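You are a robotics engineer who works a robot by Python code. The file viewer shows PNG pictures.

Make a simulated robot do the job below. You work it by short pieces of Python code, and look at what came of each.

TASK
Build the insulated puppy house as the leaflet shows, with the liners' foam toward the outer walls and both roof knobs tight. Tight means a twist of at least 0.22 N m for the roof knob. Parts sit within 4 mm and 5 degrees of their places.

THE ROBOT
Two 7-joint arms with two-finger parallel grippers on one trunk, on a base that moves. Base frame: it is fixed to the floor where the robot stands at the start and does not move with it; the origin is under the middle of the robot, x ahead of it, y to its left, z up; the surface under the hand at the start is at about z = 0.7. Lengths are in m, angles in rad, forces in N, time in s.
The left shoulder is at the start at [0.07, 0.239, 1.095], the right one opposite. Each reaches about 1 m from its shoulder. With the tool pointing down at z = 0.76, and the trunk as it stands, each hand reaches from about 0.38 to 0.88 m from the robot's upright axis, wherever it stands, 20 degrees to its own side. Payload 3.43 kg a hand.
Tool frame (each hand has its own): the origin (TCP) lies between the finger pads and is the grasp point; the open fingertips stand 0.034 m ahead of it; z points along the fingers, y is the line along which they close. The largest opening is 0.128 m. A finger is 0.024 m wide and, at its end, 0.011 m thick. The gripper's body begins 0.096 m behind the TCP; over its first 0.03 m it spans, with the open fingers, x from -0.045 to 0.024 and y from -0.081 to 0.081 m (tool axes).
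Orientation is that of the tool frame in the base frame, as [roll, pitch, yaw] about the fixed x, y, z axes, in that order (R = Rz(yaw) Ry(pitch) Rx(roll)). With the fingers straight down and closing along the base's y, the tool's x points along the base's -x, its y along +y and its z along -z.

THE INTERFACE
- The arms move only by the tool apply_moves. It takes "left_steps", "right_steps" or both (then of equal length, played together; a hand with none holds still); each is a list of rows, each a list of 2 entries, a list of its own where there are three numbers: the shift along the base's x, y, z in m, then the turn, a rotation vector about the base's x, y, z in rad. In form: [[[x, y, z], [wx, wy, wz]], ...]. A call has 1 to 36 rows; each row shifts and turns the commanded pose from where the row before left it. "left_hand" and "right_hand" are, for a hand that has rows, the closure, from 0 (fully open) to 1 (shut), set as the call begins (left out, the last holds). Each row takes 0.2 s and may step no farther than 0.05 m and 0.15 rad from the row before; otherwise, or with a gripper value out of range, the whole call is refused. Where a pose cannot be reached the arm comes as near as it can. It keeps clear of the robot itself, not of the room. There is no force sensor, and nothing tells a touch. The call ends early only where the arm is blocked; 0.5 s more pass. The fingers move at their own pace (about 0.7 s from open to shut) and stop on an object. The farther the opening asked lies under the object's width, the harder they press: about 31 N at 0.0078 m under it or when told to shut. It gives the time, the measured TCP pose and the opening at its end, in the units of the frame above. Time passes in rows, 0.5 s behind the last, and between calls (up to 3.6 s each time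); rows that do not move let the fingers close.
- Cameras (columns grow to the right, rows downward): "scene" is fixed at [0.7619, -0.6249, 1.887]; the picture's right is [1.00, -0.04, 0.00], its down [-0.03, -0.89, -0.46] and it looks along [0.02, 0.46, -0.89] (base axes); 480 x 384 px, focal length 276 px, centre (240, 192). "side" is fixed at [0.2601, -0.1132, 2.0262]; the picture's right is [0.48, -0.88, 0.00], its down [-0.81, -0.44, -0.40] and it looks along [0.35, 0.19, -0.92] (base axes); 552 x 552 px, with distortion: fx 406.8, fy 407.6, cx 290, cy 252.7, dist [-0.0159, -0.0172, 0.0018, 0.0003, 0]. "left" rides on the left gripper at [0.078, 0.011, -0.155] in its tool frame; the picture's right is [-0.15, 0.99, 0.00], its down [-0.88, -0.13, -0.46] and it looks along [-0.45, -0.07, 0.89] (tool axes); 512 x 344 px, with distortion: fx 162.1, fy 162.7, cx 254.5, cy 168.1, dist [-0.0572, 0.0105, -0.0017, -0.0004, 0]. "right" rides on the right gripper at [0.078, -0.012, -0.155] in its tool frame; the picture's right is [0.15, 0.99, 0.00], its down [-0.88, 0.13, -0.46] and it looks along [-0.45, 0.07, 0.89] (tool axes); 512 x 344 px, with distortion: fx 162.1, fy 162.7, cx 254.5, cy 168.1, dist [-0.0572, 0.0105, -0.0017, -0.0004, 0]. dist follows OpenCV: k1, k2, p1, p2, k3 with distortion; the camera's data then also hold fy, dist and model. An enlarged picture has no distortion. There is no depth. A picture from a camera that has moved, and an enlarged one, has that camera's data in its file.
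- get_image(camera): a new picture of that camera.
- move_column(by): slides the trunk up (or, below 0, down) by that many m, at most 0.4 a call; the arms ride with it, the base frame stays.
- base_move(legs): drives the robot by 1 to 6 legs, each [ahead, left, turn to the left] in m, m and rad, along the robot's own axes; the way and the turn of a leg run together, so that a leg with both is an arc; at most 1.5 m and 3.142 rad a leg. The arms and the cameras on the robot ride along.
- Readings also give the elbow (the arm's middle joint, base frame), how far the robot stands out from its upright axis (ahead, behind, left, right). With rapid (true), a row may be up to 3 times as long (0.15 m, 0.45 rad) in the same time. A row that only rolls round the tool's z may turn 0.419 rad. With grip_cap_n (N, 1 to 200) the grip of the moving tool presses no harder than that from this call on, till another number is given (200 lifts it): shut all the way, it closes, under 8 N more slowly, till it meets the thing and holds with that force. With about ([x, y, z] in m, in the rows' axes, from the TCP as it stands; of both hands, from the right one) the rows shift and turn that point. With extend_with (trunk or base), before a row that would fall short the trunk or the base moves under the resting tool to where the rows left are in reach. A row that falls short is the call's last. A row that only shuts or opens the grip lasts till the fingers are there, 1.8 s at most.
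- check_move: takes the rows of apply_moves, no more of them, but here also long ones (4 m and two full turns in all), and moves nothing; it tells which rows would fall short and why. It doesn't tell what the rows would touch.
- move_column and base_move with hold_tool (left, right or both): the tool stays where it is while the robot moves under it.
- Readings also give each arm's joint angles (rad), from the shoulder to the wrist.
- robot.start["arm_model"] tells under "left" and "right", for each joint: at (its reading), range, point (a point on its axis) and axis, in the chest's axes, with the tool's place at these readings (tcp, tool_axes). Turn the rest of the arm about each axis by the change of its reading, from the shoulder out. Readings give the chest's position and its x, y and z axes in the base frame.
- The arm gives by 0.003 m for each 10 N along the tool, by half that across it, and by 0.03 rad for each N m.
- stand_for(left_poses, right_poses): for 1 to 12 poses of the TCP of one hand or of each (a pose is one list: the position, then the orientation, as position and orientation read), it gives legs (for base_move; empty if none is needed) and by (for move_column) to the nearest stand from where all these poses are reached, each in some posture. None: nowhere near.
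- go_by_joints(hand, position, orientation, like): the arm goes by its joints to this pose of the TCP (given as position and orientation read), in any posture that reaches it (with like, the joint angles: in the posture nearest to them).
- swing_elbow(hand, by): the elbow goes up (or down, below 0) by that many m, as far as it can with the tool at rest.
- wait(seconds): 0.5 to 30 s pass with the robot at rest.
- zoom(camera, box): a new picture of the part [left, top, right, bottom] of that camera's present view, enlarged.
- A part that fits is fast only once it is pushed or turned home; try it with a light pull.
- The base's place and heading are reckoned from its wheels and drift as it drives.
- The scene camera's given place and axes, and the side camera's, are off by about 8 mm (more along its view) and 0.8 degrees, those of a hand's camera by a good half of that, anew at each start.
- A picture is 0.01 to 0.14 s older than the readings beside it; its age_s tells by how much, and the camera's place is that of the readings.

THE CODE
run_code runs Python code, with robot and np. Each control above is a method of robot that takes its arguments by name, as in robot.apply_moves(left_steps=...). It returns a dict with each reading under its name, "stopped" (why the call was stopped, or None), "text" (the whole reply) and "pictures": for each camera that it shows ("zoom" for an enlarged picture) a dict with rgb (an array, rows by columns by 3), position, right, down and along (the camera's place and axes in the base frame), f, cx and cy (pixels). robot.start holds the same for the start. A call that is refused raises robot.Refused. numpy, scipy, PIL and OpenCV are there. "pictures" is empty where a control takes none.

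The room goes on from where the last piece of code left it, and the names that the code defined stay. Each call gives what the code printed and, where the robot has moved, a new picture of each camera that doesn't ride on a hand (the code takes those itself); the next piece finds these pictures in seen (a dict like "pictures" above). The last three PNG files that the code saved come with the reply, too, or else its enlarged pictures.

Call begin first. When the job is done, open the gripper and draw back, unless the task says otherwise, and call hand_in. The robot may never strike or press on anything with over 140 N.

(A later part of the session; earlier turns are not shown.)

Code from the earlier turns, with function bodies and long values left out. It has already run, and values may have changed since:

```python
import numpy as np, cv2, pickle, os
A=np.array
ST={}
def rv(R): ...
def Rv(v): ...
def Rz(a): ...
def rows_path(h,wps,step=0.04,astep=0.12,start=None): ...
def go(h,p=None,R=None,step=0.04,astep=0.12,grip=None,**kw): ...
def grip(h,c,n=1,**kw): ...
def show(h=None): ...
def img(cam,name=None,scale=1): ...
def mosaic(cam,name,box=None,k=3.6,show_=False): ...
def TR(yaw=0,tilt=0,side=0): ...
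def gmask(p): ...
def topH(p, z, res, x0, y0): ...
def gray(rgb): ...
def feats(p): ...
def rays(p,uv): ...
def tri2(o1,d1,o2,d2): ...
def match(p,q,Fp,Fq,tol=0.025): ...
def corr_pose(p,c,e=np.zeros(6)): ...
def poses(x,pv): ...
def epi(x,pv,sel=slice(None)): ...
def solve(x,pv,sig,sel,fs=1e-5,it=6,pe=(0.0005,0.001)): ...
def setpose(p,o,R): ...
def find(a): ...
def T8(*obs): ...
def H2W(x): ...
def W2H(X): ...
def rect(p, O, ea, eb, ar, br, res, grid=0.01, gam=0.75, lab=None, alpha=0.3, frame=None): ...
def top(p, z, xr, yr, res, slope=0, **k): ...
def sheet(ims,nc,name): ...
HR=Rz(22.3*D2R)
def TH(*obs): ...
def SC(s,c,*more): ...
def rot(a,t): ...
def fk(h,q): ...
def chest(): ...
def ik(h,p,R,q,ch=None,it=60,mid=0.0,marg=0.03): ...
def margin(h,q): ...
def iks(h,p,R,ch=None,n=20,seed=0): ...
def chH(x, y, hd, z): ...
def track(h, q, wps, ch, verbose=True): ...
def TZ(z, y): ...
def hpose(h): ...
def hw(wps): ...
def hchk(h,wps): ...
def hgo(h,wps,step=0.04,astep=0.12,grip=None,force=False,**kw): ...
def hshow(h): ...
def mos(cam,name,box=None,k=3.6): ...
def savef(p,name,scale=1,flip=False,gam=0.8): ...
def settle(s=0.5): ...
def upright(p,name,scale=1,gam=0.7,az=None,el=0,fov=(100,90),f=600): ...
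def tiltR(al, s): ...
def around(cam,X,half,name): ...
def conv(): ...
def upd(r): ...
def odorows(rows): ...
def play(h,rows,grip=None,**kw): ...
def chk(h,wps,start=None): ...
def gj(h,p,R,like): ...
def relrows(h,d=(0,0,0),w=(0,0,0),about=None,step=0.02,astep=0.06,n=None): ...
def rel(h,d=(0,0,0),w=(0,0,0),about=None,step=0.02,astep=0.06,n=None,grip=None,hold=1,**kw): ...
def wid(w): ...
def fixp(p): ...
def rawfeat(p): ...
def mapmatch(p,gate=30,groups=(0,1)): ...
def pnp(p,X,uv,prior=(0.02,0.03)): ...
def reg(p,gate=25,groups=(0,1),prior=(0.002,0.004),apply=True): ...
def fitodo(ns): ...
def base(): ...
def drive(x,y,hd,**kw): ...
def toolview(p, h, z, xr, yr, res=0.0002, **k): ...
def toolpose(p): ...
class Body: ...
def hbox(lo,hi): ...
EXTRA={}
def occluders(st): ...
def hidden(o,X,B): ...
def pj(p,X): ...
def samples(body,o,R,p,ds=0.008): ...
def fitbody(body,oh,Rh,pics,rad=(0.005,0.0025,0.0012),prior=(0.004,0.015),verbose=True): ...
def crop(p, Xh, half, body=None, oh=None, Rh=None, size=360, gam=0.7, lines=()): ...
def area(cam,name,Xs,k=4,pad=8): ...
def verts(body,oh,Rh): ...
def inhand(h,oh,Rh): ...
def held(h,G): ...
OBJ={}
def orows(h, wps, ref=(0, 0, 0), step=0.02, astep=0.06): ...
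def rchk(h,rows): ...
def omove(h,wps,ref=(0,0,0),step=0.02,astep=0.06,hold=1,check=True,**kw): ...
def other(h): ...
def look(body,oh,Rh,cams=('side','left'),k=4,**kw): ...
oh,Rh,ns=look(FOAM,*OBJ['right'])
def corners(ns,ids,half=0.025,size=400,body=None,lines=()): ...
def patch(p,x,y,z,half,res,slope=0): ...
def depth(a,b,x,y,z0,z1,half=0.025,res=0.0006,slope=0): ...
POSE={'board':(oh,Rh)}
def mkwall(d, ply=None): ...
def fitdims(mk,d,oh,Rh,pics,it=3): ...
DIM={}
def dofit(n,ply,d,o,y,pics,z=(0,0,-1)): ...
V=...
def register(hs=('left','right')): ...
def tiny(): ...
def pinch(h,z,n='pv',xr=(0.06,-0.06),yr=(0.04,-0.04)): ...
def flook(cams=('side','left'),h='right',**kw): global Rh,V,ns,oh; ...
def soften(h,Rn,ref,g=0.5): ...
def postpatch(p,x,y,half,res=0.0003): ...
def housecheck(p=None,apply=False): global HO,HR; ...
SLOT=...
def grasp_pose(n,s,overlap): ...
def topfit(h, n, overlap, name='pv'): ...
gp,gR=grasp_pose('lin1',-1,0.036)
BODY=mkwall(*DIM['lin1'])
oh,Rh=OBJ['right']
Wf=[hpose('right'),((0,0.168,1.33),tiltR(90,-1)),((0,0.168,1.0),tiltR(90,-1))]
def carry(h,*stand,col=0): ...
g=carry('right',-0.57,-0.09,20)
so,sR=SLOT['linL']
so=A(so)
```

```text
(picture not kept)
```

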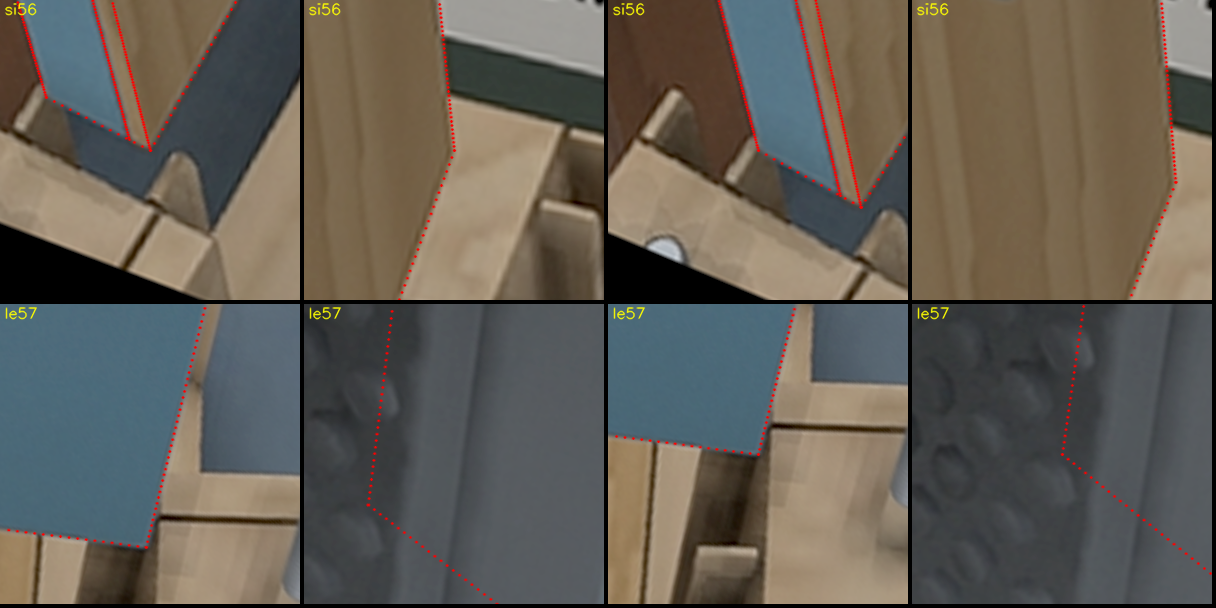

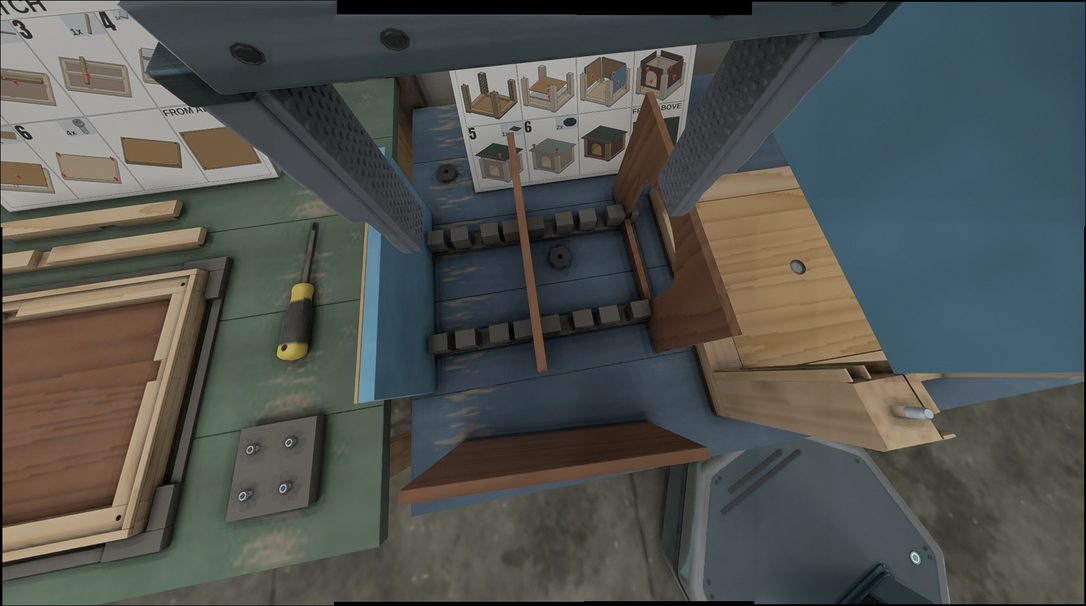

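```python
def off():
    oh,Rh=OBJ[HAND]; w=DIM[PART][0][0]; e=[oh+Rh@A([s*w/2,0,0])-(so+sR@A([s*w/2,0,0])) for s in(-1,1)]
    print('ends (along,across,z) mm',[[round(float(x@sR[:,0])*1000,1),round(float(x@sR[:,1])*1000,1),round(float(x[2]+so[2])*1000,1)] for x in e],'tilt mrad',(rv(Rh@sR.T)*1000).round(1))
def aim(z,g=0.7,step=0.005,**kw):
    oh,Rh=OBJ[HAND]; t=A([so[0],so[1],z]); t[:2]=oh[:2]+g*(so[:2]-oh[:2]); omove(HAND,[(t,Rv(g*rv(sR@Rh.T))@Rh)],step=step,**kw)
HAND='right'; PART='lin1'
aim(1.031,g=0.85); flook(('side','scene','left')); off(); corners(ns,(2,3,6,7),body=BODY,size=260)
```

```text
lag mm [ 0.7 -0.1  0.8] mrad [0.  4.9 4.6] w 0.0196 q [ 1.96  0.11 -1.72  1.36 -1.18  1.56  1.56] elb [-0.04 -0.18  1.52]
reg le60 n 450 inl [(0, 396, 437), (1, 3, 13)] d mm [0.7 1.7 0.1] mrad [-1.2 -0.5 -1.4] sd [0.2 0.1 0.1 0.1 0.3 0.2]
fit [('si58', 188, 184, 0.21), ('sc59', 67, 67, 0.25), ('le60', 43, 43, 0.12)] d mm [-0.2 -0.4 -0.3] mrad [-0.5  3.6  2.2] sd [0.1 0.1 0.2 0.8 0.8 1. ]
[[0.1414, 0.1774, 1.2668], [-0.1401, 0.1767, 1.3069], [-0.1408, 0.1765, 1.0311], [0.1408, 0.1773, 1.0303]]
ends (along,across,z) mm [[-0.0, -0.4, 1030.3], [-0.0, -1.1, 1031.1]] tilt mrad [-0.7  2.7  2.6]
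at 268 s; pictures: scene, side, t.png, b.png
```

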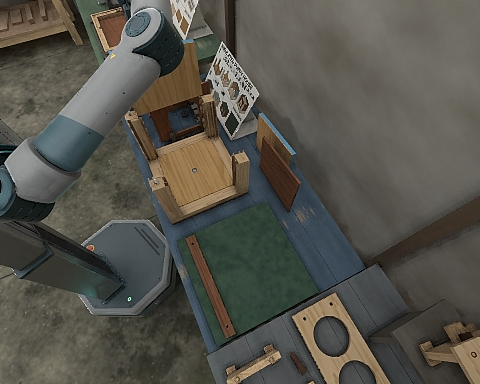

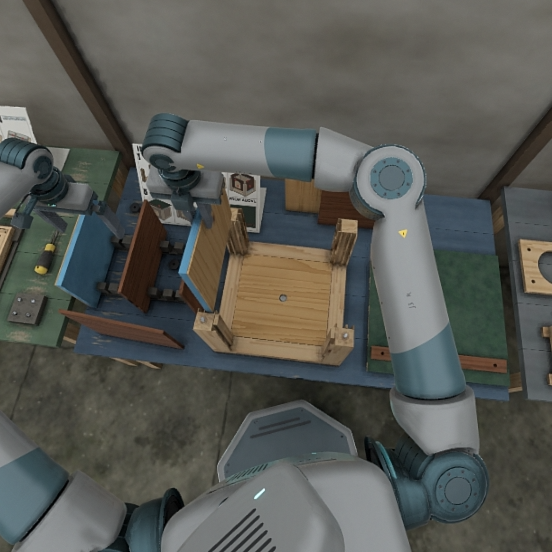

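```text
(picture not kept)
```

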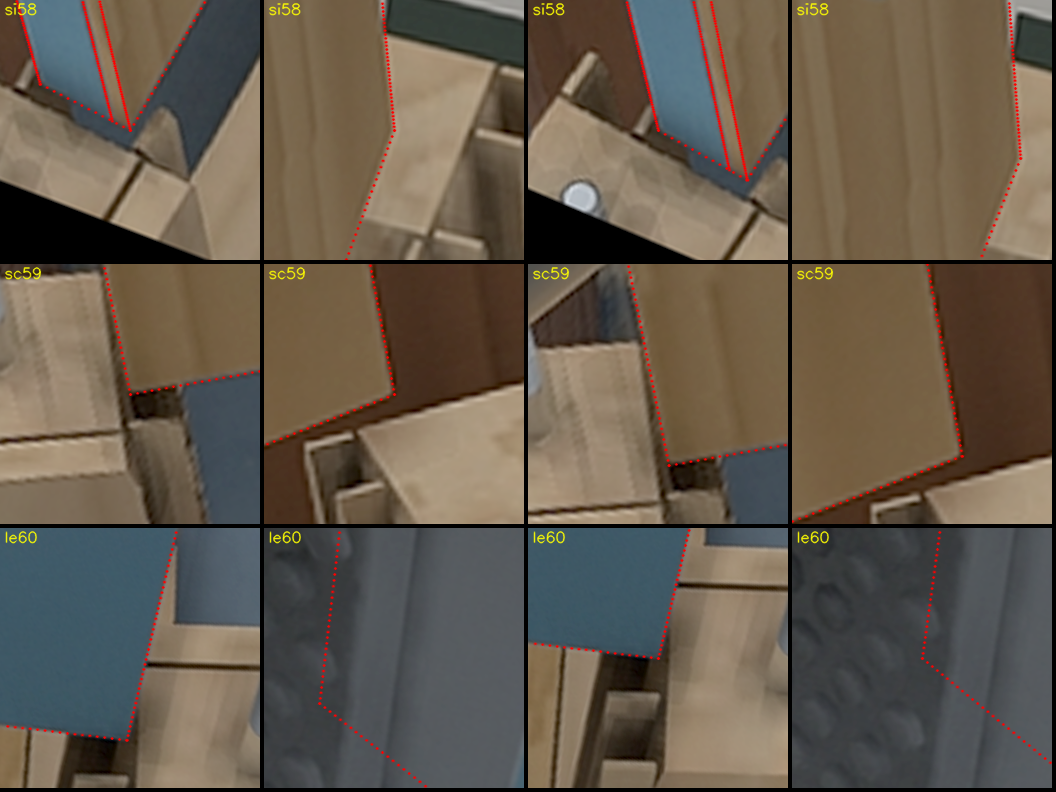

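```python
def sink(z,dz=0.008,step=0.004,tol=0.0035):
    h=HAND; oh,Rh=OBJ[h]; p0,R0=hpose(h); z0=oh[2]; n=max(1,int(np.ceil((z0-z)/dz-1e-6))); L=[]
    for i in range(1,n+1):
        d=(z-z0)/n; rel(h,(0,0,d),step=step); OBJ[h]=(oh+A([0,0,d*i]),Rh); p,R=hpose(h); lag=p-p0-A([0,0,d*i]); L.append(round(lag[2]*1000,1))
        if lag[2]>tol: print('LAG',L,(lag*1000).round(1),(rv(R@R0.T)*1000).round(1)); raise RuntimeError('lag')
    print('z lags',L,'last',(lag*1000).round(1),(rv(R@R0.T)*1000).round(1))
aim(1.028,g=0.5); sink(0.995); flook(('side','scene')); off()
aim(0.991,g=0.5); sink(0.965); flook(('side','scene')); off(); corners(ns,(2,3,6,7),body=BODY,size=260)
```

```text
lag mm [-0.3 -1.  -0.2] mrad [-0.4  1.4  1.3] w 0.0196 q [ 1.96  0.11 -1.72  1.36 -1.18  1.55  1.57] elb [-0.04 -0.17  1.51]
z lags [np.float64(-1.1), np.float64(-0.8), np.float64(-1.8), np.float64(-1.0), np.float64(-1.8)] last [-0.2  0.4 -1.8] [0. 0. 0.]
fit [('si61', 170, 166, 0.17), ('sc62', 65, 64, 0.18)] d mm [-0.9  0.1 -1.2] mrad [1.  2.2 1.5] sd [0.3 0.3 0.4 1.  1.2 1.4]
[[0.1407, 0.1777, 1.2298], [-0.1408, 0.1768, 1.2702], [-0.1417, 0.177, 0.9943], [0.1398, 0.1778, 0.9933]]
ends (along,across,z) mm [[0.9, 0.2, 993.3], [0.9, -0.6, 994.3]] tilt mrad [0.6 3.6 2.8]
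lag mm [ 0.3 -0.3  0.5] mrad [-3.9 -5.2 -7.6] w 0.0196 q [ 1.91  0.12 -1.75  1.4  -1.22  1.5   1.6 ] elb [-0.04 -0.17  1.49]
z lags [np.float64(0.2), np.float64(-1.7), np.float64(0.2), np.float64(0.0)] last [0.7 0.8 0. ] [1. 1. 0.]
fit [('si63', 156, 154, 0.19), ('sc64', 63, 59, 0.15)] d mm [1.2 0.2 0.7] mrad [-2.  -3.7 -4.7] sd [0.3 0.3 0.5 1.1 1.4 1.6]
[[0.1411, 0.1777, 1.2024], [-0.1406, 0.1787, 1.2413], [-0.14, 0.1782, 0.9654], [0.1416, 0.1773, 0.9659]]
ends (along,across,z) mm [[-0.7, -0.4, 965.9], [-0.7, 0.6, 965.4]] tilt mrad [-1.7 -1.9 -3.3]
at 277 s; pictures: scene, side, t.png, b.png
```

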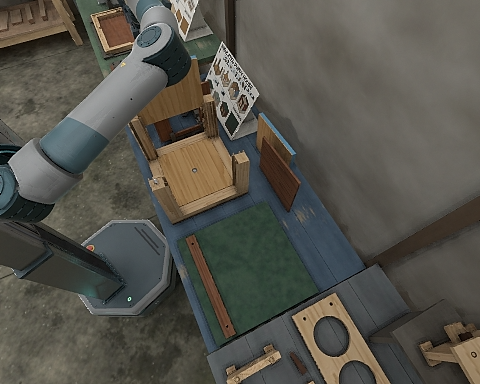

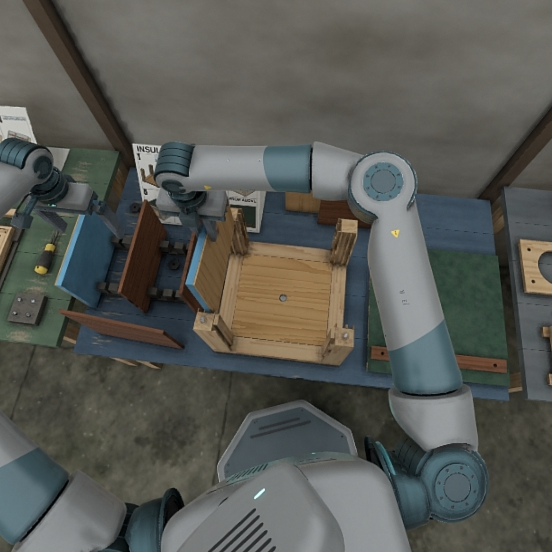

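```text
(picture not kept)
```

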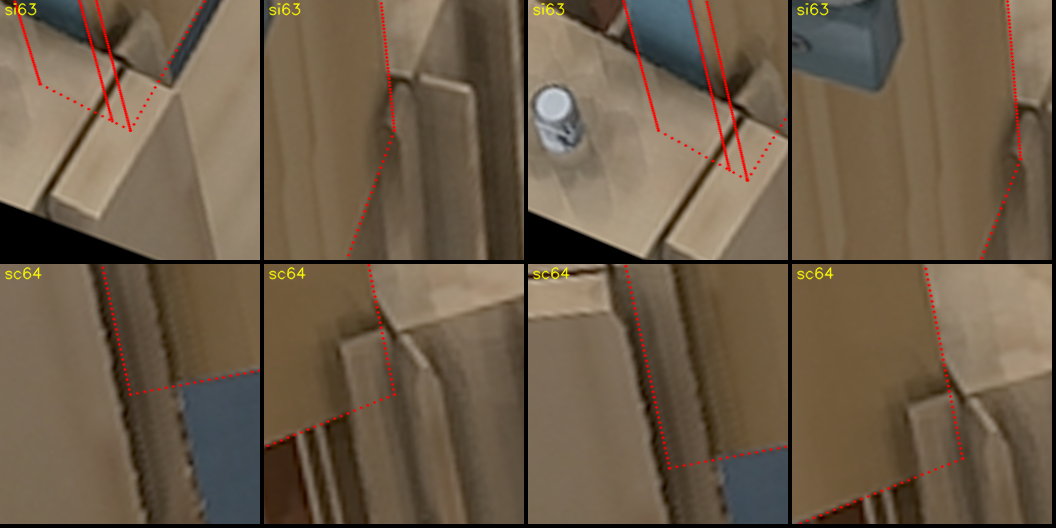

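```python
sink(0.86,dz=0.015,step=0.005); flook(('side','scene')); off()
aim(0.855,g=0.4); sink(0.752,dz=0.015,step=0.005); flook(('side','scene')); off(); hshow('right')
```

```text
z lags [np.float64(-0.9), np.float64(-1.3), np.float64(0.6), np.float64(-0.2), np.float64(-0.1), np.float64(0.3), np.float64(-1.0), np.float64(-0.9)] last [-1.3 -0.7 -0.9] [ 2. -1.  1.]
fit [('si65', 105, 105, 0.17), ('sc66', 50, 43, 0.17)] d mm [ 0. -0. -1.] mrad [ 3.1 -0.5  2.1] sd [0.7 0.5 0.6 1.5 2.7 2.3]
[[0.141, 0.1772, 1.0959], [-0.1407, 0.1775, 1.1346], [-0.1401, 0.1779, 0.8587], [0.1415, 0.1776, 0.8594]]
ends (along,across,z) mm [[-0.7, -0.1, 859.4], [-0.7, 0.2, 858.7]] tilt mrad [ 1.3 -2.4 -1.2]
lag mm [-1.6 -0.3  1.7] mrad [ 1.5 -4.   1.5] w 0.0196 q [ 1.74  0.12 -1.85  1.47 -1.38  1.34  1.66] elb [-0.02 -0.17  1.42]
z lags [np.float64(-0.8), np.float64(-2.1), np.float64(-1.0), np.float64(-0.1), np.float64(-0.7), np.float64(-0.4), np.float64(-0.7)] last [ 1.9 -0.4 -0.7] [-1.  4. -2.]
fit [('si67', 57, 57, 0.04), ('sc68', 46, 43, 0.26)] d mm [ 1.2 -6.   0.2] mrad [-24.9   0.7   0.6] sd [1.4 0.7 0.6 3.2 6.2 4.6]
[[0.1422, 0.1774, 0.9885], [-0.1394, 0.1784, 1.0276], [-0.1392, 0.1717, 0.7519], [0.1424, 0.1717, 0.7521]]
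ends (along,across,z) mm [[-1.6, -6.0, 752.3], [-1.6, -5.9, 752.1]] tilt mrad [-24.1  -0.7  -0.1]
right H [-0.0047  0.1683  1.0071] z [ 0.002  -0.0016 -1.    ] y [-0.0049 -1.      0.0016] w 0.0196 q [ 1.61  0.09 -1.94  1.41 -1.48  1.22  1.66] elb [-0.014 -0.154  1.36 ]
at 293 s; pictures: scene, side, t.png
```

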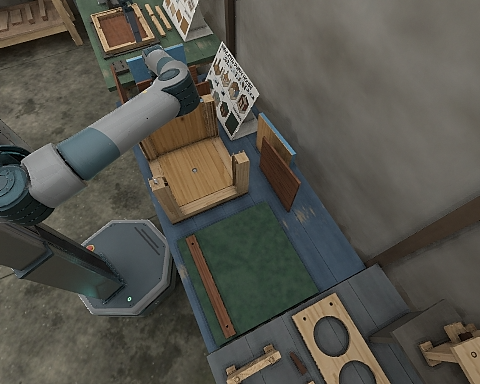

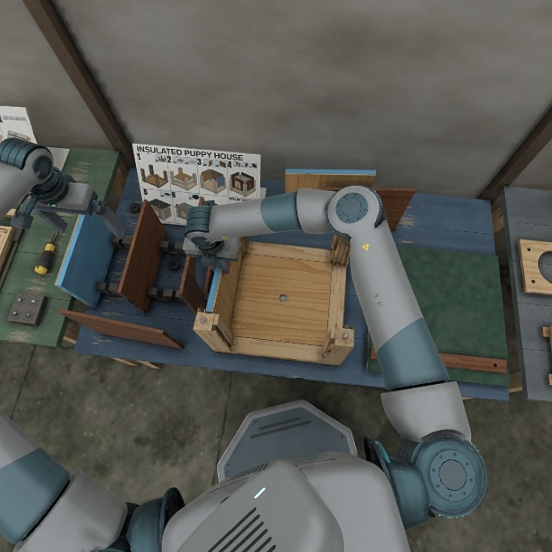

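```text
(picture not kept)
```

```python
rel('right',(-0.0008,0,-0.005),step=0.002); grip('right',wid(0.04),n=3); rel('right',(0,0,0.06),step=0.015); 
hgo('right',[((0.03,0.10,1.2),tiltR(90,-1))]); settle()
def seated(n,so,sR,cams,**kw):
    global oh,Rh,ns,V
    b=mkwall(*DIM[n]); bt=mkwall(*DIM[n]); bt.E=[e for e in b.E if max(e[0][2],e[1][2])<-0.1]
    oh,Rh,ns=look(bt,A(so),sR,cams=cams,prior=(0.003,0.006),**kw); V=verts(b,oh,Rh); w,h0,h1,t=DIM[n][0]
    for s,hh in((-1,h0),(1,h1)):
        e=(oh+Rh@A([s*w/2,0,-hh]))-(A(so)+sR@A([s*w/2,0,-hh])); print(n,'top corner err (along,across,up) mm',(A([e@sR[:,0],e@sR[:,1],e[2]])*1000).round(1))
    tiny(); return b
b=seated('lin1',so,sR,('side','left','right')); housecheck(); savef(ns[2],'a',0.6,True)
```

```text
reg le70 n 490 inl [(0, 400, 441), (1, 35, 49)] d mm [0.9 1.5 0.1] mrad [-1.  -0.1 -1.3] sd [0.2 0.1 0.1 0.1 0.2 0.1]
reg ri71 n 204 inl [(0, 91, 119), (1, 54, 85)] d mm [-0.1 -0.9  0.1] mrad [-0.1  0.8 -0.6] sd [0.1 0.1 0.1 0.1 0.2 0.1]
fit [('si69', 81, 81, 0.08), ('le70', 80, 77, 0.16), ('ri71', 57, 57, 0.07)] d mm [-0.   0.4 -0.1] mrad [ 1.7 -0.2 -2.1] sd [2.8 1.6 0.5 4.7 2.7 1.2]
lin1 top corner err (along,across,up) mm [ 0.1 -0.3 -0.1]
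lin1 top corner err (along,across,up) mm [ 0.1  0.2 -0.2]
posts dx,dy mm,ncc [[-1.13, 8.42, 0.19], [0.07, -0.06, 0.96], [-0.04, -0.05, 0.94], [-0.01, 0.01, 0.93]]
at 298 s; pictures: scene, side, t.png, a.png
```

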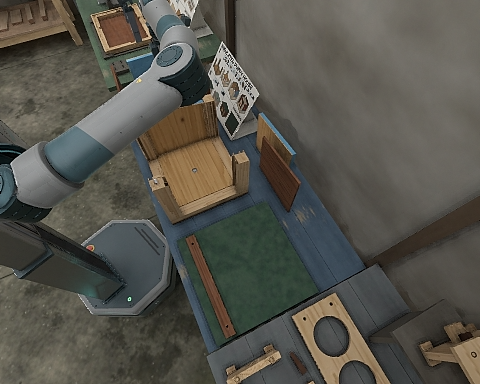

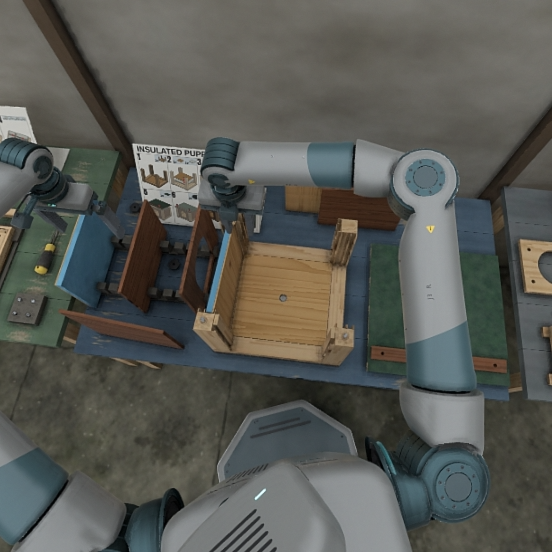

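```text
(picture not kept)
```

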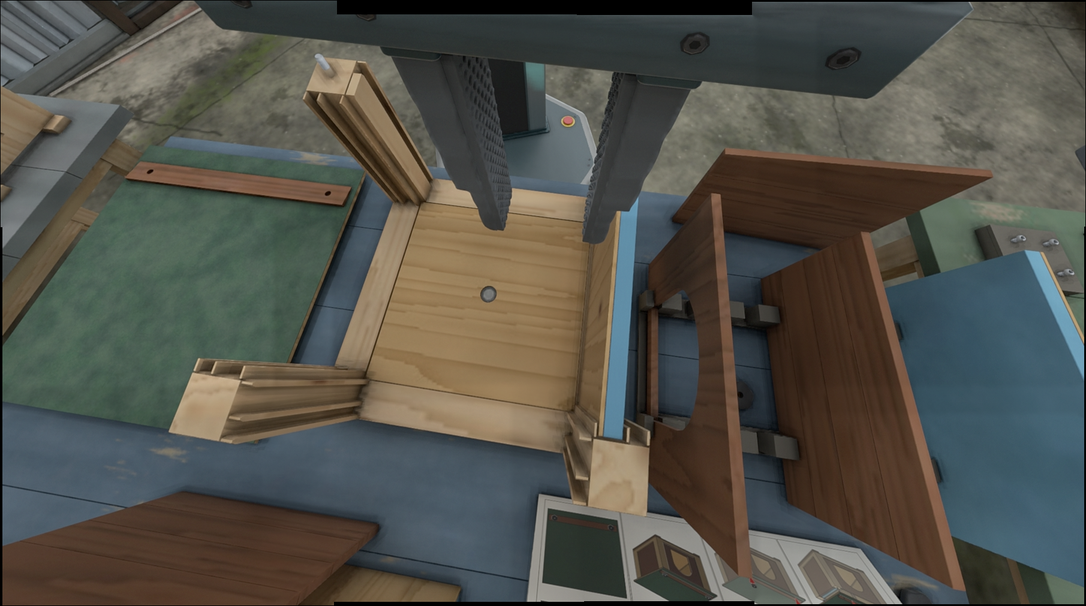

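```python
EXTRA['linL']=((-0.141,0.157,0.75),(0.141,0.178,0.984))
hgo('right',[((0.05,-0.03,1.22),TZ((0,0,-1),(1,0,0)))]); hgo('left',[((-0.15,0.36,1.24),TR(0,0))])
drive(-0.425,-0.30,22); hgo('left',[((0.0,0.14,1.22),TR(0,0))]); hshow('left')
PART='lin2'; gp,gR=grasp_pose('lin2',1,0.036); print(gp,gR[:,1])
hgo('right',[(gp+A([-0.03,0,0.2]),gR)],grip=wid(0.04)); settle(); register()
hgo('right',[(gp+A([0,0,0.07]),gR)],step=0.02); hgo('right',[(gp,gR)],step=0.012); settle(); hshow('right'); topfit('right','lin2',0.036)
print(hchk('right',[(gp+A([0,0,0.36]),gR),((0,-0.168,1.33),tiltR(90,-1)),((0,-0.168,1.0),tiltR(90,-1))]))
```

```text
base [-0.431 -0.299 22.067] None
left H [0.0018 0.143  1.2171] z [ 0.003  -0.0026 -1.    ] y [-0.0017  1.     -0.0026] w 0.1281 q [-0.88  2.45  0.86  1.92  2.   -1.21  0.57] elb [-0.289  0.289  1.563]
[ 0.3619 -0.1097  0.9551] [1.     0.0036 0.0003]
reg le72 n 638 inl [(0, 268, 368), (1, 61, 270)] d mm [ 2.1 -0.  -0.1] mrad [-1.1 -0.8 -3.4] sd [0.1 0.1 0.1 0.1 0.2 0.1]
reg le72 n 397 inl [(0, 270, 308), (1, 61, 89)] d mm [-0. -0. -0.] mrad [ 0. -0. -0.] sd [0.1 0.1 0.1 0.1 0.2 0.1]
reg ri73 n 162 inl [(0, 45, 64), (1, 21, 98)] d mm [-0.5 -3.3  0.9] mrad [ 1.   0.8 -0. ] sd [0.2 0.2 0.4 0.3 0.5 0.3]
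reg ri73 n 82 inl [(0, 45, 53), (1, 21, 29)] d mm [ 0. -0.  0.] mrad [0. 0. 0.] sd [0.2 0.2 0.4 0.3 0.5 0.3]
odo [ 0.0021 -0.0032 -0.0198] res [[-0.8 -1.9  0.2  0.5  0.8  0.2]
 [ 0.8  1.9 -1.2 -0.4 -0.8 -2. ]]
base [-0.431 -0.299 21.889]
right H [ 0.3614 -0.1083  0.9568] z [ 0.0004  0.001  -1.    ] y [1.     0.0002 0.0004] w 0.0395 q [ 1.39  0.06 -1.74  0.51 -1.5   1.32 -0.74] elb [ 0.116 -0.335  1.273]
every row is in reach
at 317 s; pictures: scene, side, b.png
```

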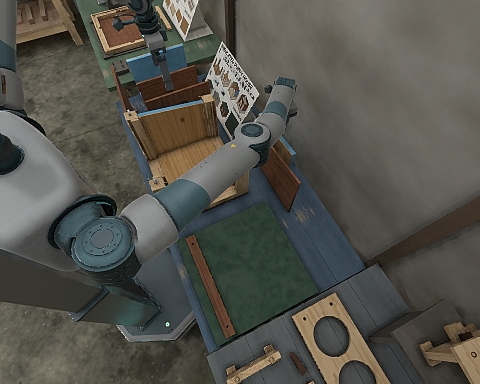

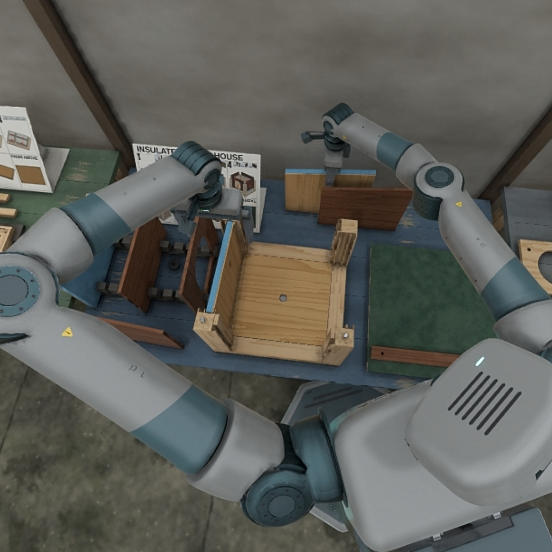

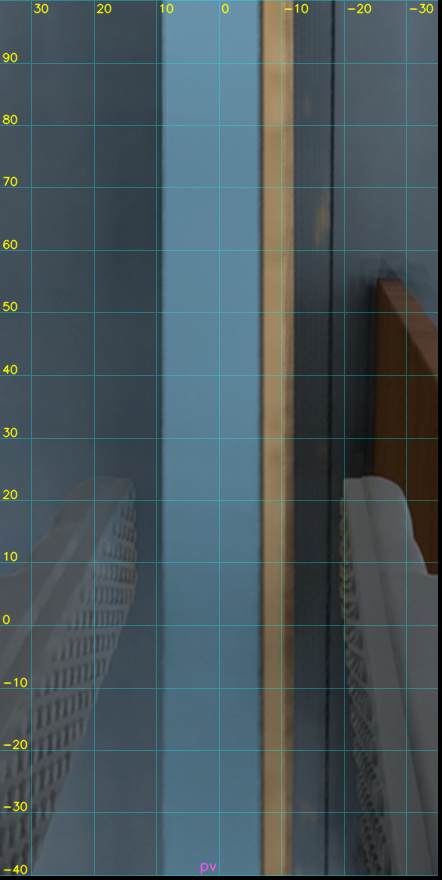

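```python
grip('right',1.0,n=6); OBJ['right']=POSE['lin2']; BODY=mkwall(*DIM['lin2']); del EXTRA['lin2']
oh,Rh=OBJ['right']; omove('right',[(oh+A([0,0,0.03]),None)],step=0.008); omove('right',[(oh+A([0,0,0.31]),None)],step=0.025)
so,sR=SLOT['linR']; so=A(so)
omove('right',[((0.28,-0.12,1.07),None),((0.15,-0.15,1.09),Rz(-0.6)@Rh),((0.03,so[1],1.09),sR),((0,so[1],1.085),sR),((0,so[1],1.045),sR)],step=0.025,astep=0.1)
flook(('side','left')); off(); corners(ns,(2,3,6,7),body=BODY,size=260); savef(ns[1],'a',0.6,True)
```

```text
lag mm [-0.6 -0.4 -1. ] mrad [ 0. -0. -0.] w 0.0195 q [ 1.44  0.1  -1.73  0.6  -1.5   1.36 -0.69] elb [ 0.12 -0.35  1.29]
lag mm [0.6 1.5 0.6] mrad [ 0. -1.  0.] w 0.0195 q [ 1.79  0.08 -1.65  0.55 -1.4   1.72 -0.71] elb [ 0.12 -0.34  1.45]
lag mm [ 0.3 -1.4 -1.4] mrad [-0.3 -2.4  5.4] w 0.0195 q [ 2.19  0.39 -1.77  2.06 -1.04  1.37  1.94] elb [ 0.08 -0.49  1.59]
reg le75 n 370 inl [(0, 245, 287), (1, 59, 83)] d mm [ 1.   1.1 -0.1] mrad [-1.1 -0.8 -0.3] sd [0.1 0.1 0.1 0.1 0.2 0.1]
fit [('si74', 180, 169, 0.19), ('le75', 42, 42, 0.04)] d mm [ 2.6 -2.6 -1.1] mrad [-0.4 -3.   3.9] sd [0.2 0.2 0.3 0.7 1.2 1.2]
[[-0.139, -0.1807, 1.319], [0.1427, -0.1796, 1.2809], [0.1434, -0.1797, 1.0444], [-0.1382, -0.1808, 1.0435]]
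ends (along,across,z) mm [[2.6, 3.2, 1043.5], [2.6, 2.1, 1044.3]] tilt mrad [-0.4 -3.   3.9]
at 330 s; pictures: scene, side, t.png, b.png, a.png
```

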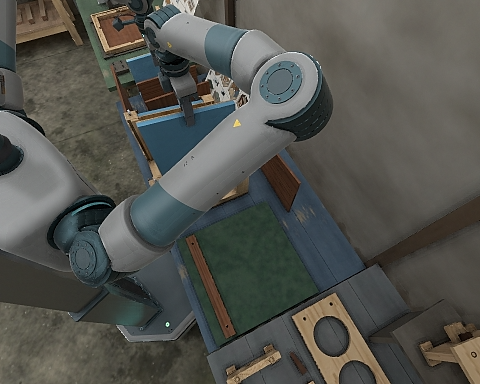

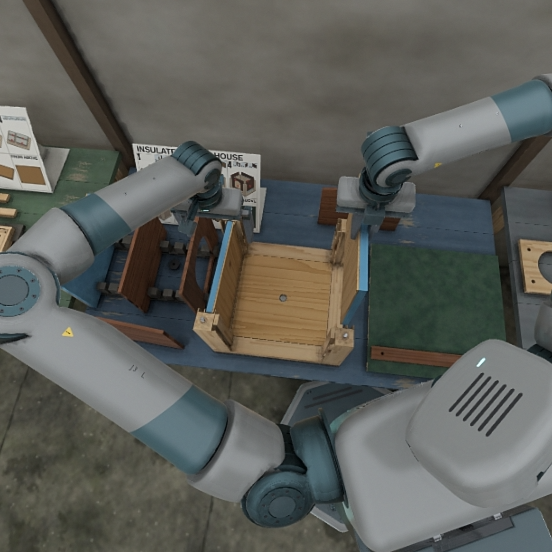

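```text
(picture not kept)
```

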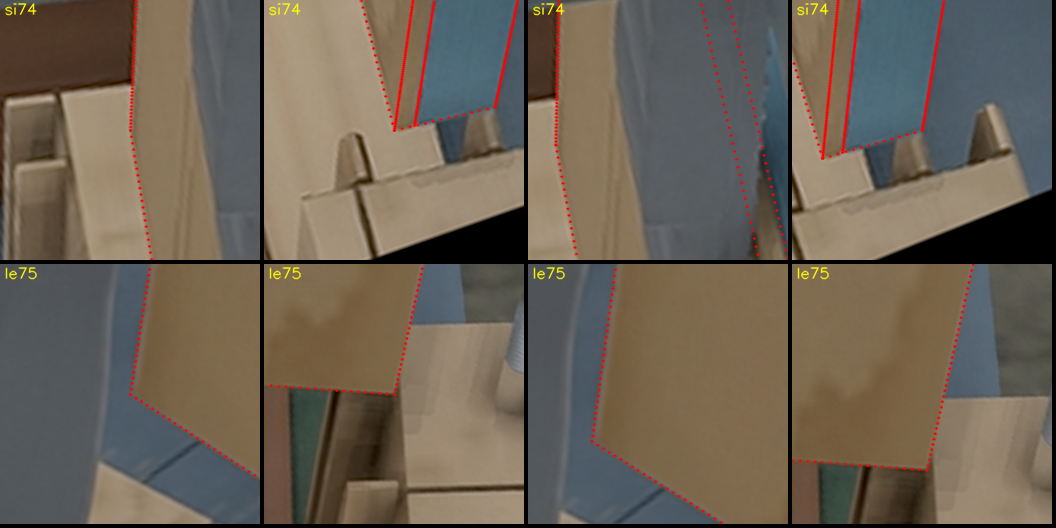

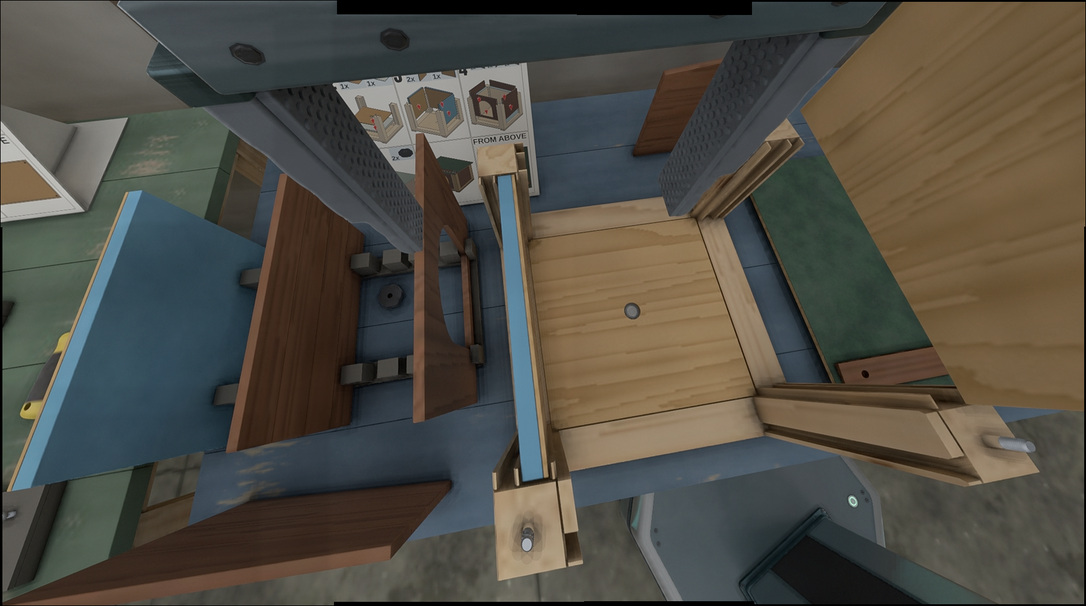

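```python
def errs():
    oh,Rh=OBJ[HAND]; w=DIM[PART][0][0]; e=A([oh+Rh@A([s*w/2,0,0])-(so+sR@A([s*w/2,0,0])) for s in(-1,1)]); return abs(e@sR[:,0]).max(),abs(e@sR[:,1]).max()
def align(z,cams,tol=(0.0015,0.0012),g0=0.9,n=4):
    for i in range(n):
        aim(z-0.0007*i,g=g0 if i==0 else 0.6); flook(cams,h=HAND); off(); e=errs()
        if e[0]<tol[0] and e[1]<tol[1]: return
    raise RuntimeError('not aligned')
def sink(z,dz=0.008,step=0.004,tol=0.0035):
    h=HAND; oh,Rh=OBJ[h]; p0,R0=hpose(h); z0=oh[2]; n=max(1,int(np.ceil((z0-z)/dz-1e-6))); L=[]
    for i in range(1,n+1):
        d=(z-z0)/n; rel(h,(0,0,d),step=step); OBJ[h]=(oh+A([0,0,d*i]),Rh); p,R=hpose(h); lag=p-p0-A([0,0,d*i]); L.append(round(float(lag[2])*1000,1))
        if lag[2]>tol: print('LAG',L,(lag*1000).round(1),(rv(R@R0.T)*1000).round(1)); raise RuntimeError('lag')
    print('z lags',L,'last',(lag*1000).round(1),(rv(R@R0.T)*1000).round(1))
cams=('side','left')
align(1.031,cams); sink(0.995); flook(cams); off()
if errs()[1]>0.0012 or errs()[0]>0.0015: align(0.993,cams,g0=0.6)
sink(0.965); flook(cams); off(); corners(ns,(2,3,6,7),body=BODY,size=260)
```

```text
lag mm [-0.5  0.8 -0.5] mrad [-0.4 -2.7  1.5] w 0.0195 q [ 2.17  0.38 -1.78  2.07 -1.07  1.34  1.96] elb [ 0.09 -0.48  1.58]
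reg le77 n 379 inl [(0, 257, 290), (1, 70, 89)] d mm [ 0.9  1.1 -0.1] mrad [-1.1 -1.  -0.4] sd [0.1 0.1 0.1 0.1 0.2 0.1]
fit [('si76', 177, 169, 0.19), ('le77', 43, 43, 0.1)] d mm [ 1.   0.4 -0.5] mrad [ 0.5 -3.1  2.4] sd [0.2 0.2 0.3 0.8 1.3 1.3]
[[-0.1404, -0.1781, 1.3055], [0.1413, -0.1773, 1.2675], [0.1421, -0.1772, 1.0309], [-0.1395, -0.1779, 1.03]]
ends (along,across,z) mm [[1.3, 0.3, 1030.0], [1.3, -0.5, 1030.9]] tilt mrad [ 0.5 -3.4  2.8]
z lags [0.7, 0.8, 1.5, 1.5, 1.2] last [ 2.5 -1.1  1.2] [ 2.  5. -6.]
reg le79 n 344 inl [(0, 240, 275), (1, 53, 69)] d mm [ 1.   1.1 -0.1] mrad [-1.2 -0.9 -0.4] sd [0.2 0.1 0.1 0.1 0.2 0.1]
fit [('si78', 164, 157, 0.17), ('le79', 43, 43, 0.08)] d mm [-0.6  0.6  1.4] mrad [ 0.2  7.1 -4.6] sd [0.2 0.2 0.3 0.9 1.5 1.3]
[[-0.1391, -0.1769, 1.2724], [0.1423, -0.1774, 1.2323], [0.1414, -0.1772, 0.9958], [-0.1402, -0.1767, 0.9969]]
ends (along,across,z) mm [[0.7, -0.9, 996.9], [0.7, -0.4, 995.8]] tilt mrad [ 0.7  3.7 -1.8]
z lags [0.0, 0.2, 0.5, -0.1] last [-0.4  0.8 -0.1] [-2.2 -1.   0. ]
reg le81 n 375 inl [(0, 254, 291), (1, 56, 84)] d mm [ 1.   1.1 -0.1] mrad [-1.2 -0.9 -0.4] sd [0.1 0.1 0.1 0.1 0.2 0.1]
fit [('si80', 149, 148, 0.17), ('le81', 64, 64, 0.17)] d mm [-0.4 -0.5 -0.6] mrad [-1.1  0.4 -0.3] sd [0.3 0.2 0.2 0.7 1.6 1.4]
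[[-0.1394, -0.1771, 1.2406], [0.142, -0.1777, 1.2004], [0.141, -0.1778, 0.9639], [-0.1406, -0.1772, 0.965]]
ends (along,across,z) mm [[0.3, -0.4, 965.0], [0.3, 0.2, 963.9]] tilt mrad [-0.4  4.1 -2.1]
at 338 s; pictures: scene, side, t.png, b.png
```

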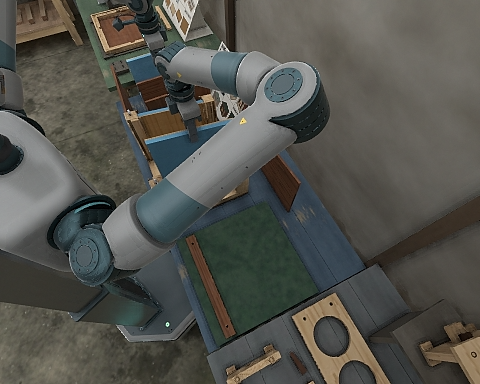

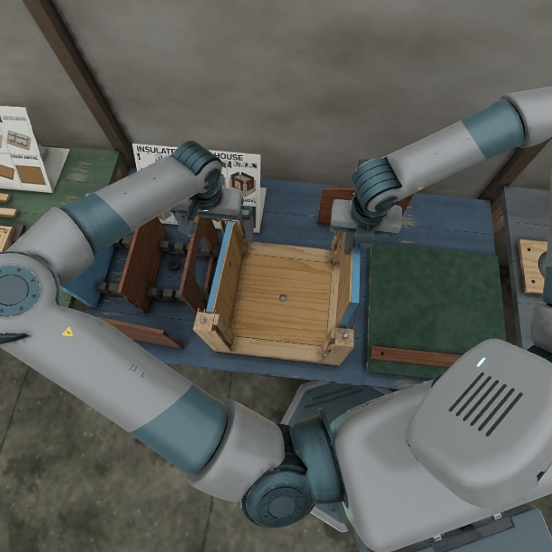

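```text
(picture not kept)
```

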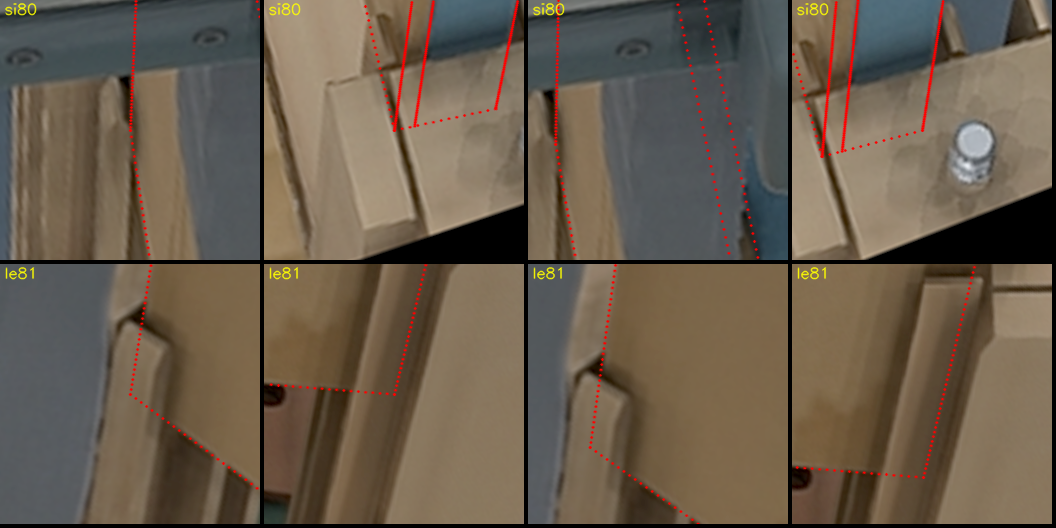

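```python
aim(0.96,g=0.4); sink(0.85,dz=0.015,step=0.005); flook(cams); off()
sink(0.77,dz=0.015,step=0.005); flook(cams); off(); hshow('right')
ztop=(V[0,2]+V[1,2])/2; zb=ztop-DIM[PART][0][1:3].mean(); print(zb); OBJ['right']=(A([*oh[:2],zb]),Rh)
sink(0.7472,dz=0.008,step=0.003); grip('right',wid(0.04),n=3); rel('right',(0,0,0.06),step=0.015)
hgo('right',[((0.05,-0.22,1.22),tiltR(90,-1))]); settle()
b=seated('lin2',so,sR,('side','left')); housecheck(); savef(ns[1],'a',0.6,True)
```

```text
lag mm [-1.4 -0.7 -0.8] mrad [-0.1  1.7 -0.8] w 0.0195 q [ 2.08  0.36 -1.87  2.13 -1.2   1.24  2.03] elb [ 0.11 -0.47  1.55]
z lags [0.2, 0.8, 1.0, 0.9, 1.1, 1.1, 0.3, 0.2] last [0.2 0.7 0.2] [0. 0. 0.]
reg le83 n 366 inl [(0, 266, 304), (1, 48, 62)] d mm [ 1.   1.2 -0.1] mrad [-1.2 -0.8 -0.4] sd [0.1 0.1 0.1 0.1 0.2 0.1]
fit [('si82', 99, 99, 0.17), ('le83', 121, 121, 0.12)] d mm [-0.8 -0.2 -0.4] mrad [-0.4  3.  -0.7] sd [0.4 0.3 0.2 0.8 1.8 2. ]
[[-0.14, -0.1773, 1.1259], [0.1414, -0.1779, 1.0853], [0.1401, -0.178, 0.8488], [-0.1415, -0.1775, 0.8504]]
ends (along,across,z) mm [[-0.7, -0.1, 850.3], [-0.7, 0.4, 848.8]] tilt mrad [-0.7  5.4 -1.9]
z lags [1.9, 0.5, 1.3, 1.2, 2.5, 1.5] last [ 0.7 -0.1  1.5] [-1.  5.  1.]
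reg le85 n 347 inl [(0, 255, 283), (1, 48, 64)] d mm [ 0.9  1.1 -0.2] mrad [-1.1 -1.  -0.3] sd [0.1 0.1 0.1 0.1 0.2 0.1]
fit [('si84', 67, 65, 0.19), ('le85', 120, 119, 0.13)] d mm [-0.6  0.7  0.7] mrad [0.2 1.4 1.2] sd [0.9 0.5 0.3 1.2 3.3 3.1]
[[-0.1402, -0.1768, 1.0472], [0.1412, -0.177, 1.0062], [0.1396, -0.1771, 0.7697], [-0.142, -0.1769, 0.7716]]
ends (along,across,z) mm [[-1.2, -0.7, 771.6], [-1.2, -0.5, 769.7]] tilt mrad [-0.4  6.9 -0.7]
right H [-0.0018 -0.1664  1.0273] z [-0.007  -0.0006 -1.    ] y [-0.003  -1.      0.0006] w 0.0195 q [ 1.78  0.27 -2.1   2.13 -1.64  1.06  2.21] elb [ 0.143 -0.423  1.432]
0.7706549570891177
z lags [0.6, -0.2, 0.5] last [-0.7  0.4  0.5] [-0. -5. -2.]
reg le87 n 383 inl [(0, 287, 319), (1, 44, 64)] d mm [-0.7 -0.8  0. ] mrad [-0.2 -1.3  0.9] sd [0.1 0.1 0.1 0.1 0.2 0.1]
fit [('si86', 99, 99, 0.12), ('le87', 99, 99, 0.1)] d mm [-0.   0.3 -0.2] mrad [ 1.3  0.2 -1.4] sd [2.8 1.6 0.5 4.7 2.7 1.5]
lin2 top corner err (along,across,up) mm [ 0.  -0.1 -0.2]
lin2 top corner err (along,across,up) mm [ 0.   0.2 -0.2]
posts dx,dy mm,ncc [[-0.1, -0.05, 0.32], [0.09, -0.03, 0.93], [-0.05, -0.05, 0.93], [0.04, 0.03, 0.85]]
at 361 s; pictures: scene, side, t.png, a.png
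```

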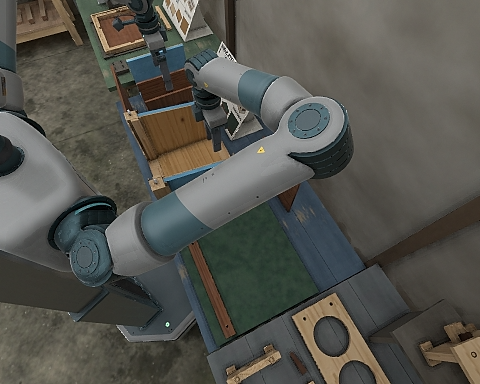

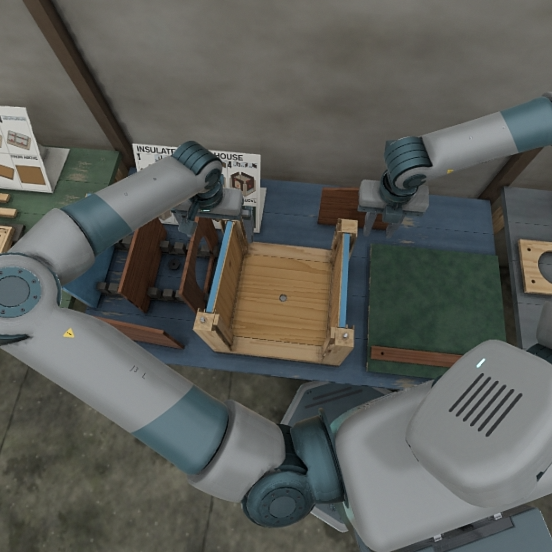

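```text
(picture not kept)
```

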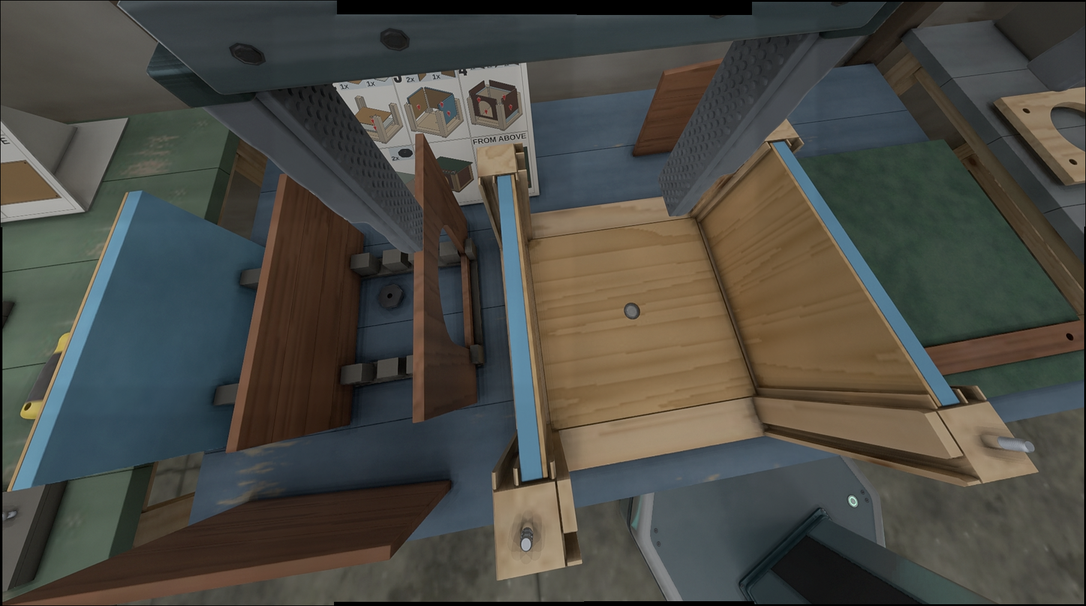

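```python
EXTRA['linR']=((-0.141,-0.178,0.75),(0.141,-0.157,0.984))
for stand in [(-0.5,0.17,-15,1.36),(-0.52,0.2,-25,1.36)]:
  ch=chH(*stand); print(stand)
  for s in(1,-1):
    R0_=TZ((0,0,-1),(0,s,0)); R1_=Rz(np.pi/2)@R0_
    W=[((0.055,0.63,0.945),R0_),((0.055,0.63,1.32),R0_),((0.1,0.3,1.33),Rz(0.8)@R0_),((0.18,0,1.3),R1_),((0.18,0,0.98),R1_)]
    for q,P in iks('left',H2W(W[0][0]),HR@R0_,ch,n=16)[:4]:
        w,qe=track('left',q,W,ch,False); print(s,q.round(2),W2H(P[3]).round(2),round(w,3),qe.round(2))
hshow('left')
```

```text
(-0.5, 0.17, -15, 1.36)
1 [ 0.98  1.5  -1.46  1.83  1.4  -1.13  0.62] [-0.21  0.78  1.33] 0.03 [ 1.45  0.13 -1.8   1.11  1.58 -1.3   2.82]
1 [ 1.52  0.06  2.04  1.83 -1.4  -1.14 -1.67] [0.05 0.32 1.33] -0.143 [ 1.34 -0.37  1.43  0.06 -1.5  -1.5   2.14]
1 [ 0.1   1.43 -0.47  1.83 -1.8   1.26 -2.55] [-0.23  0.78  1.29] -0.236 [-1.12  2.54  0.77  1.86 -1.23  0.61 -0.37]
1 [-0.85  2.01 -0.07  1.83  1.71 -0.59  0.63] [-0.12  0.72  1.46] -0.233 [-1.12  2.54  0.78  1.93  1.73 -0.64  2.97]
-1 [ 1.18  1.5  -1.67  1.83 -1.73  1.11  0.63] [-0.21  0.78  1.34] 0.03 [ 1.54  0.11 -1.98  1.11 -1.41  1.19  2.81]
-1 [-0.04  1.37 -0.26  1.83 -1.84  1.34  0.57] [-0.24  0.78  1.27] -0.233 [-1.12  2.54  0.78  1.93 -1.41  0.64  2.97]
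-1 [ 0.01  1.41 -0.35  1.83  1.32 -1.3  -2.56] [-0.23  0.78  1.28] -0.236 [-1.12  2.54  0.77  1.86  1.91 -0.61 -0.37]
-1 [ 1.37 -0.    1.87  1.83  1.84  1.34 -1.62] [0.04 0.3  1.27] -0.088 [ 1.35 -0.37  1.58  0.06  1.49  1.49  2.14]
(-0.52, 0.2, -25, 1.36)
1 [ 1.09  1.68 -1.67  1.88  1.43 -1.01  0.68] [-0.19  0.78  1.36] -0.181 [-1.12  2.54  0.7   1.83  1.79 -0.66  2.97]
1 [-0.55  1.97 -0.47  1.88  1.71 -0.49  0.68] [-0.09  0.71  1.48] -0.181 [-1.12  2.54  0.7   1.83  1.79 -0.66  2.97]
1 [ 0.16  1.71 -0.86  1.88 -1.65  0.86 -2.44] [-0.16  0.77  1.4 ] -0.18 [-1.12  2.54  0.7   1.82 -1.33  0.66 -0.15]
1 [ 1.51  0.21  2.04  1.88 -1.36 -1.16 -1.71] [0.07 0.32 1.32] -0.151 [ 0.85 -0.35  0.25  1.17 -0.45 -1.96  1.92]
-1 [ 0.99  1.67 -1.58  1.88 -1.71  1.    0.68] [-0.18  0.78  1.37] -0.181 [-1.12  2.54  0.7   1.83 -1.35  0.66  2.97]
-1 [ 1.37  0.16  1.92  1.88  1.86  1.34 -1.67] [0.06 0.3  1.27] -0.151 [ 0.85 -0.37  0.3   1.17  2.64  1.94  1.89]
-1 [ 0.63  1.68 -1.26  1.88  1.46 -0.95 -2.45] [-0.18  0.78  1.38] -0.18 [-1.12  2.54  0.69  1.82  1.81 -0.66 -0.15]
-1 [-0.66  1.2   0.47  1.88 -1.92  1.46  0.56] [-0.24  0.78  1.23] -0.181 [-1.12  2.54  0.7   1.83 -1.35  0.66  2.97]
left H [0.0032 0.1412 1.2172] z [ 0.002  -0.0006 -1.    ] y [ 0.0004  1.     -0.0006] w 0.1281 q [-0.88  2.45  0.86  1.91  2.01 -1.21  0.57] elb [-0.289  0.284  1.561]
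at 361 s; pictures: none, as the robot has not moved
```

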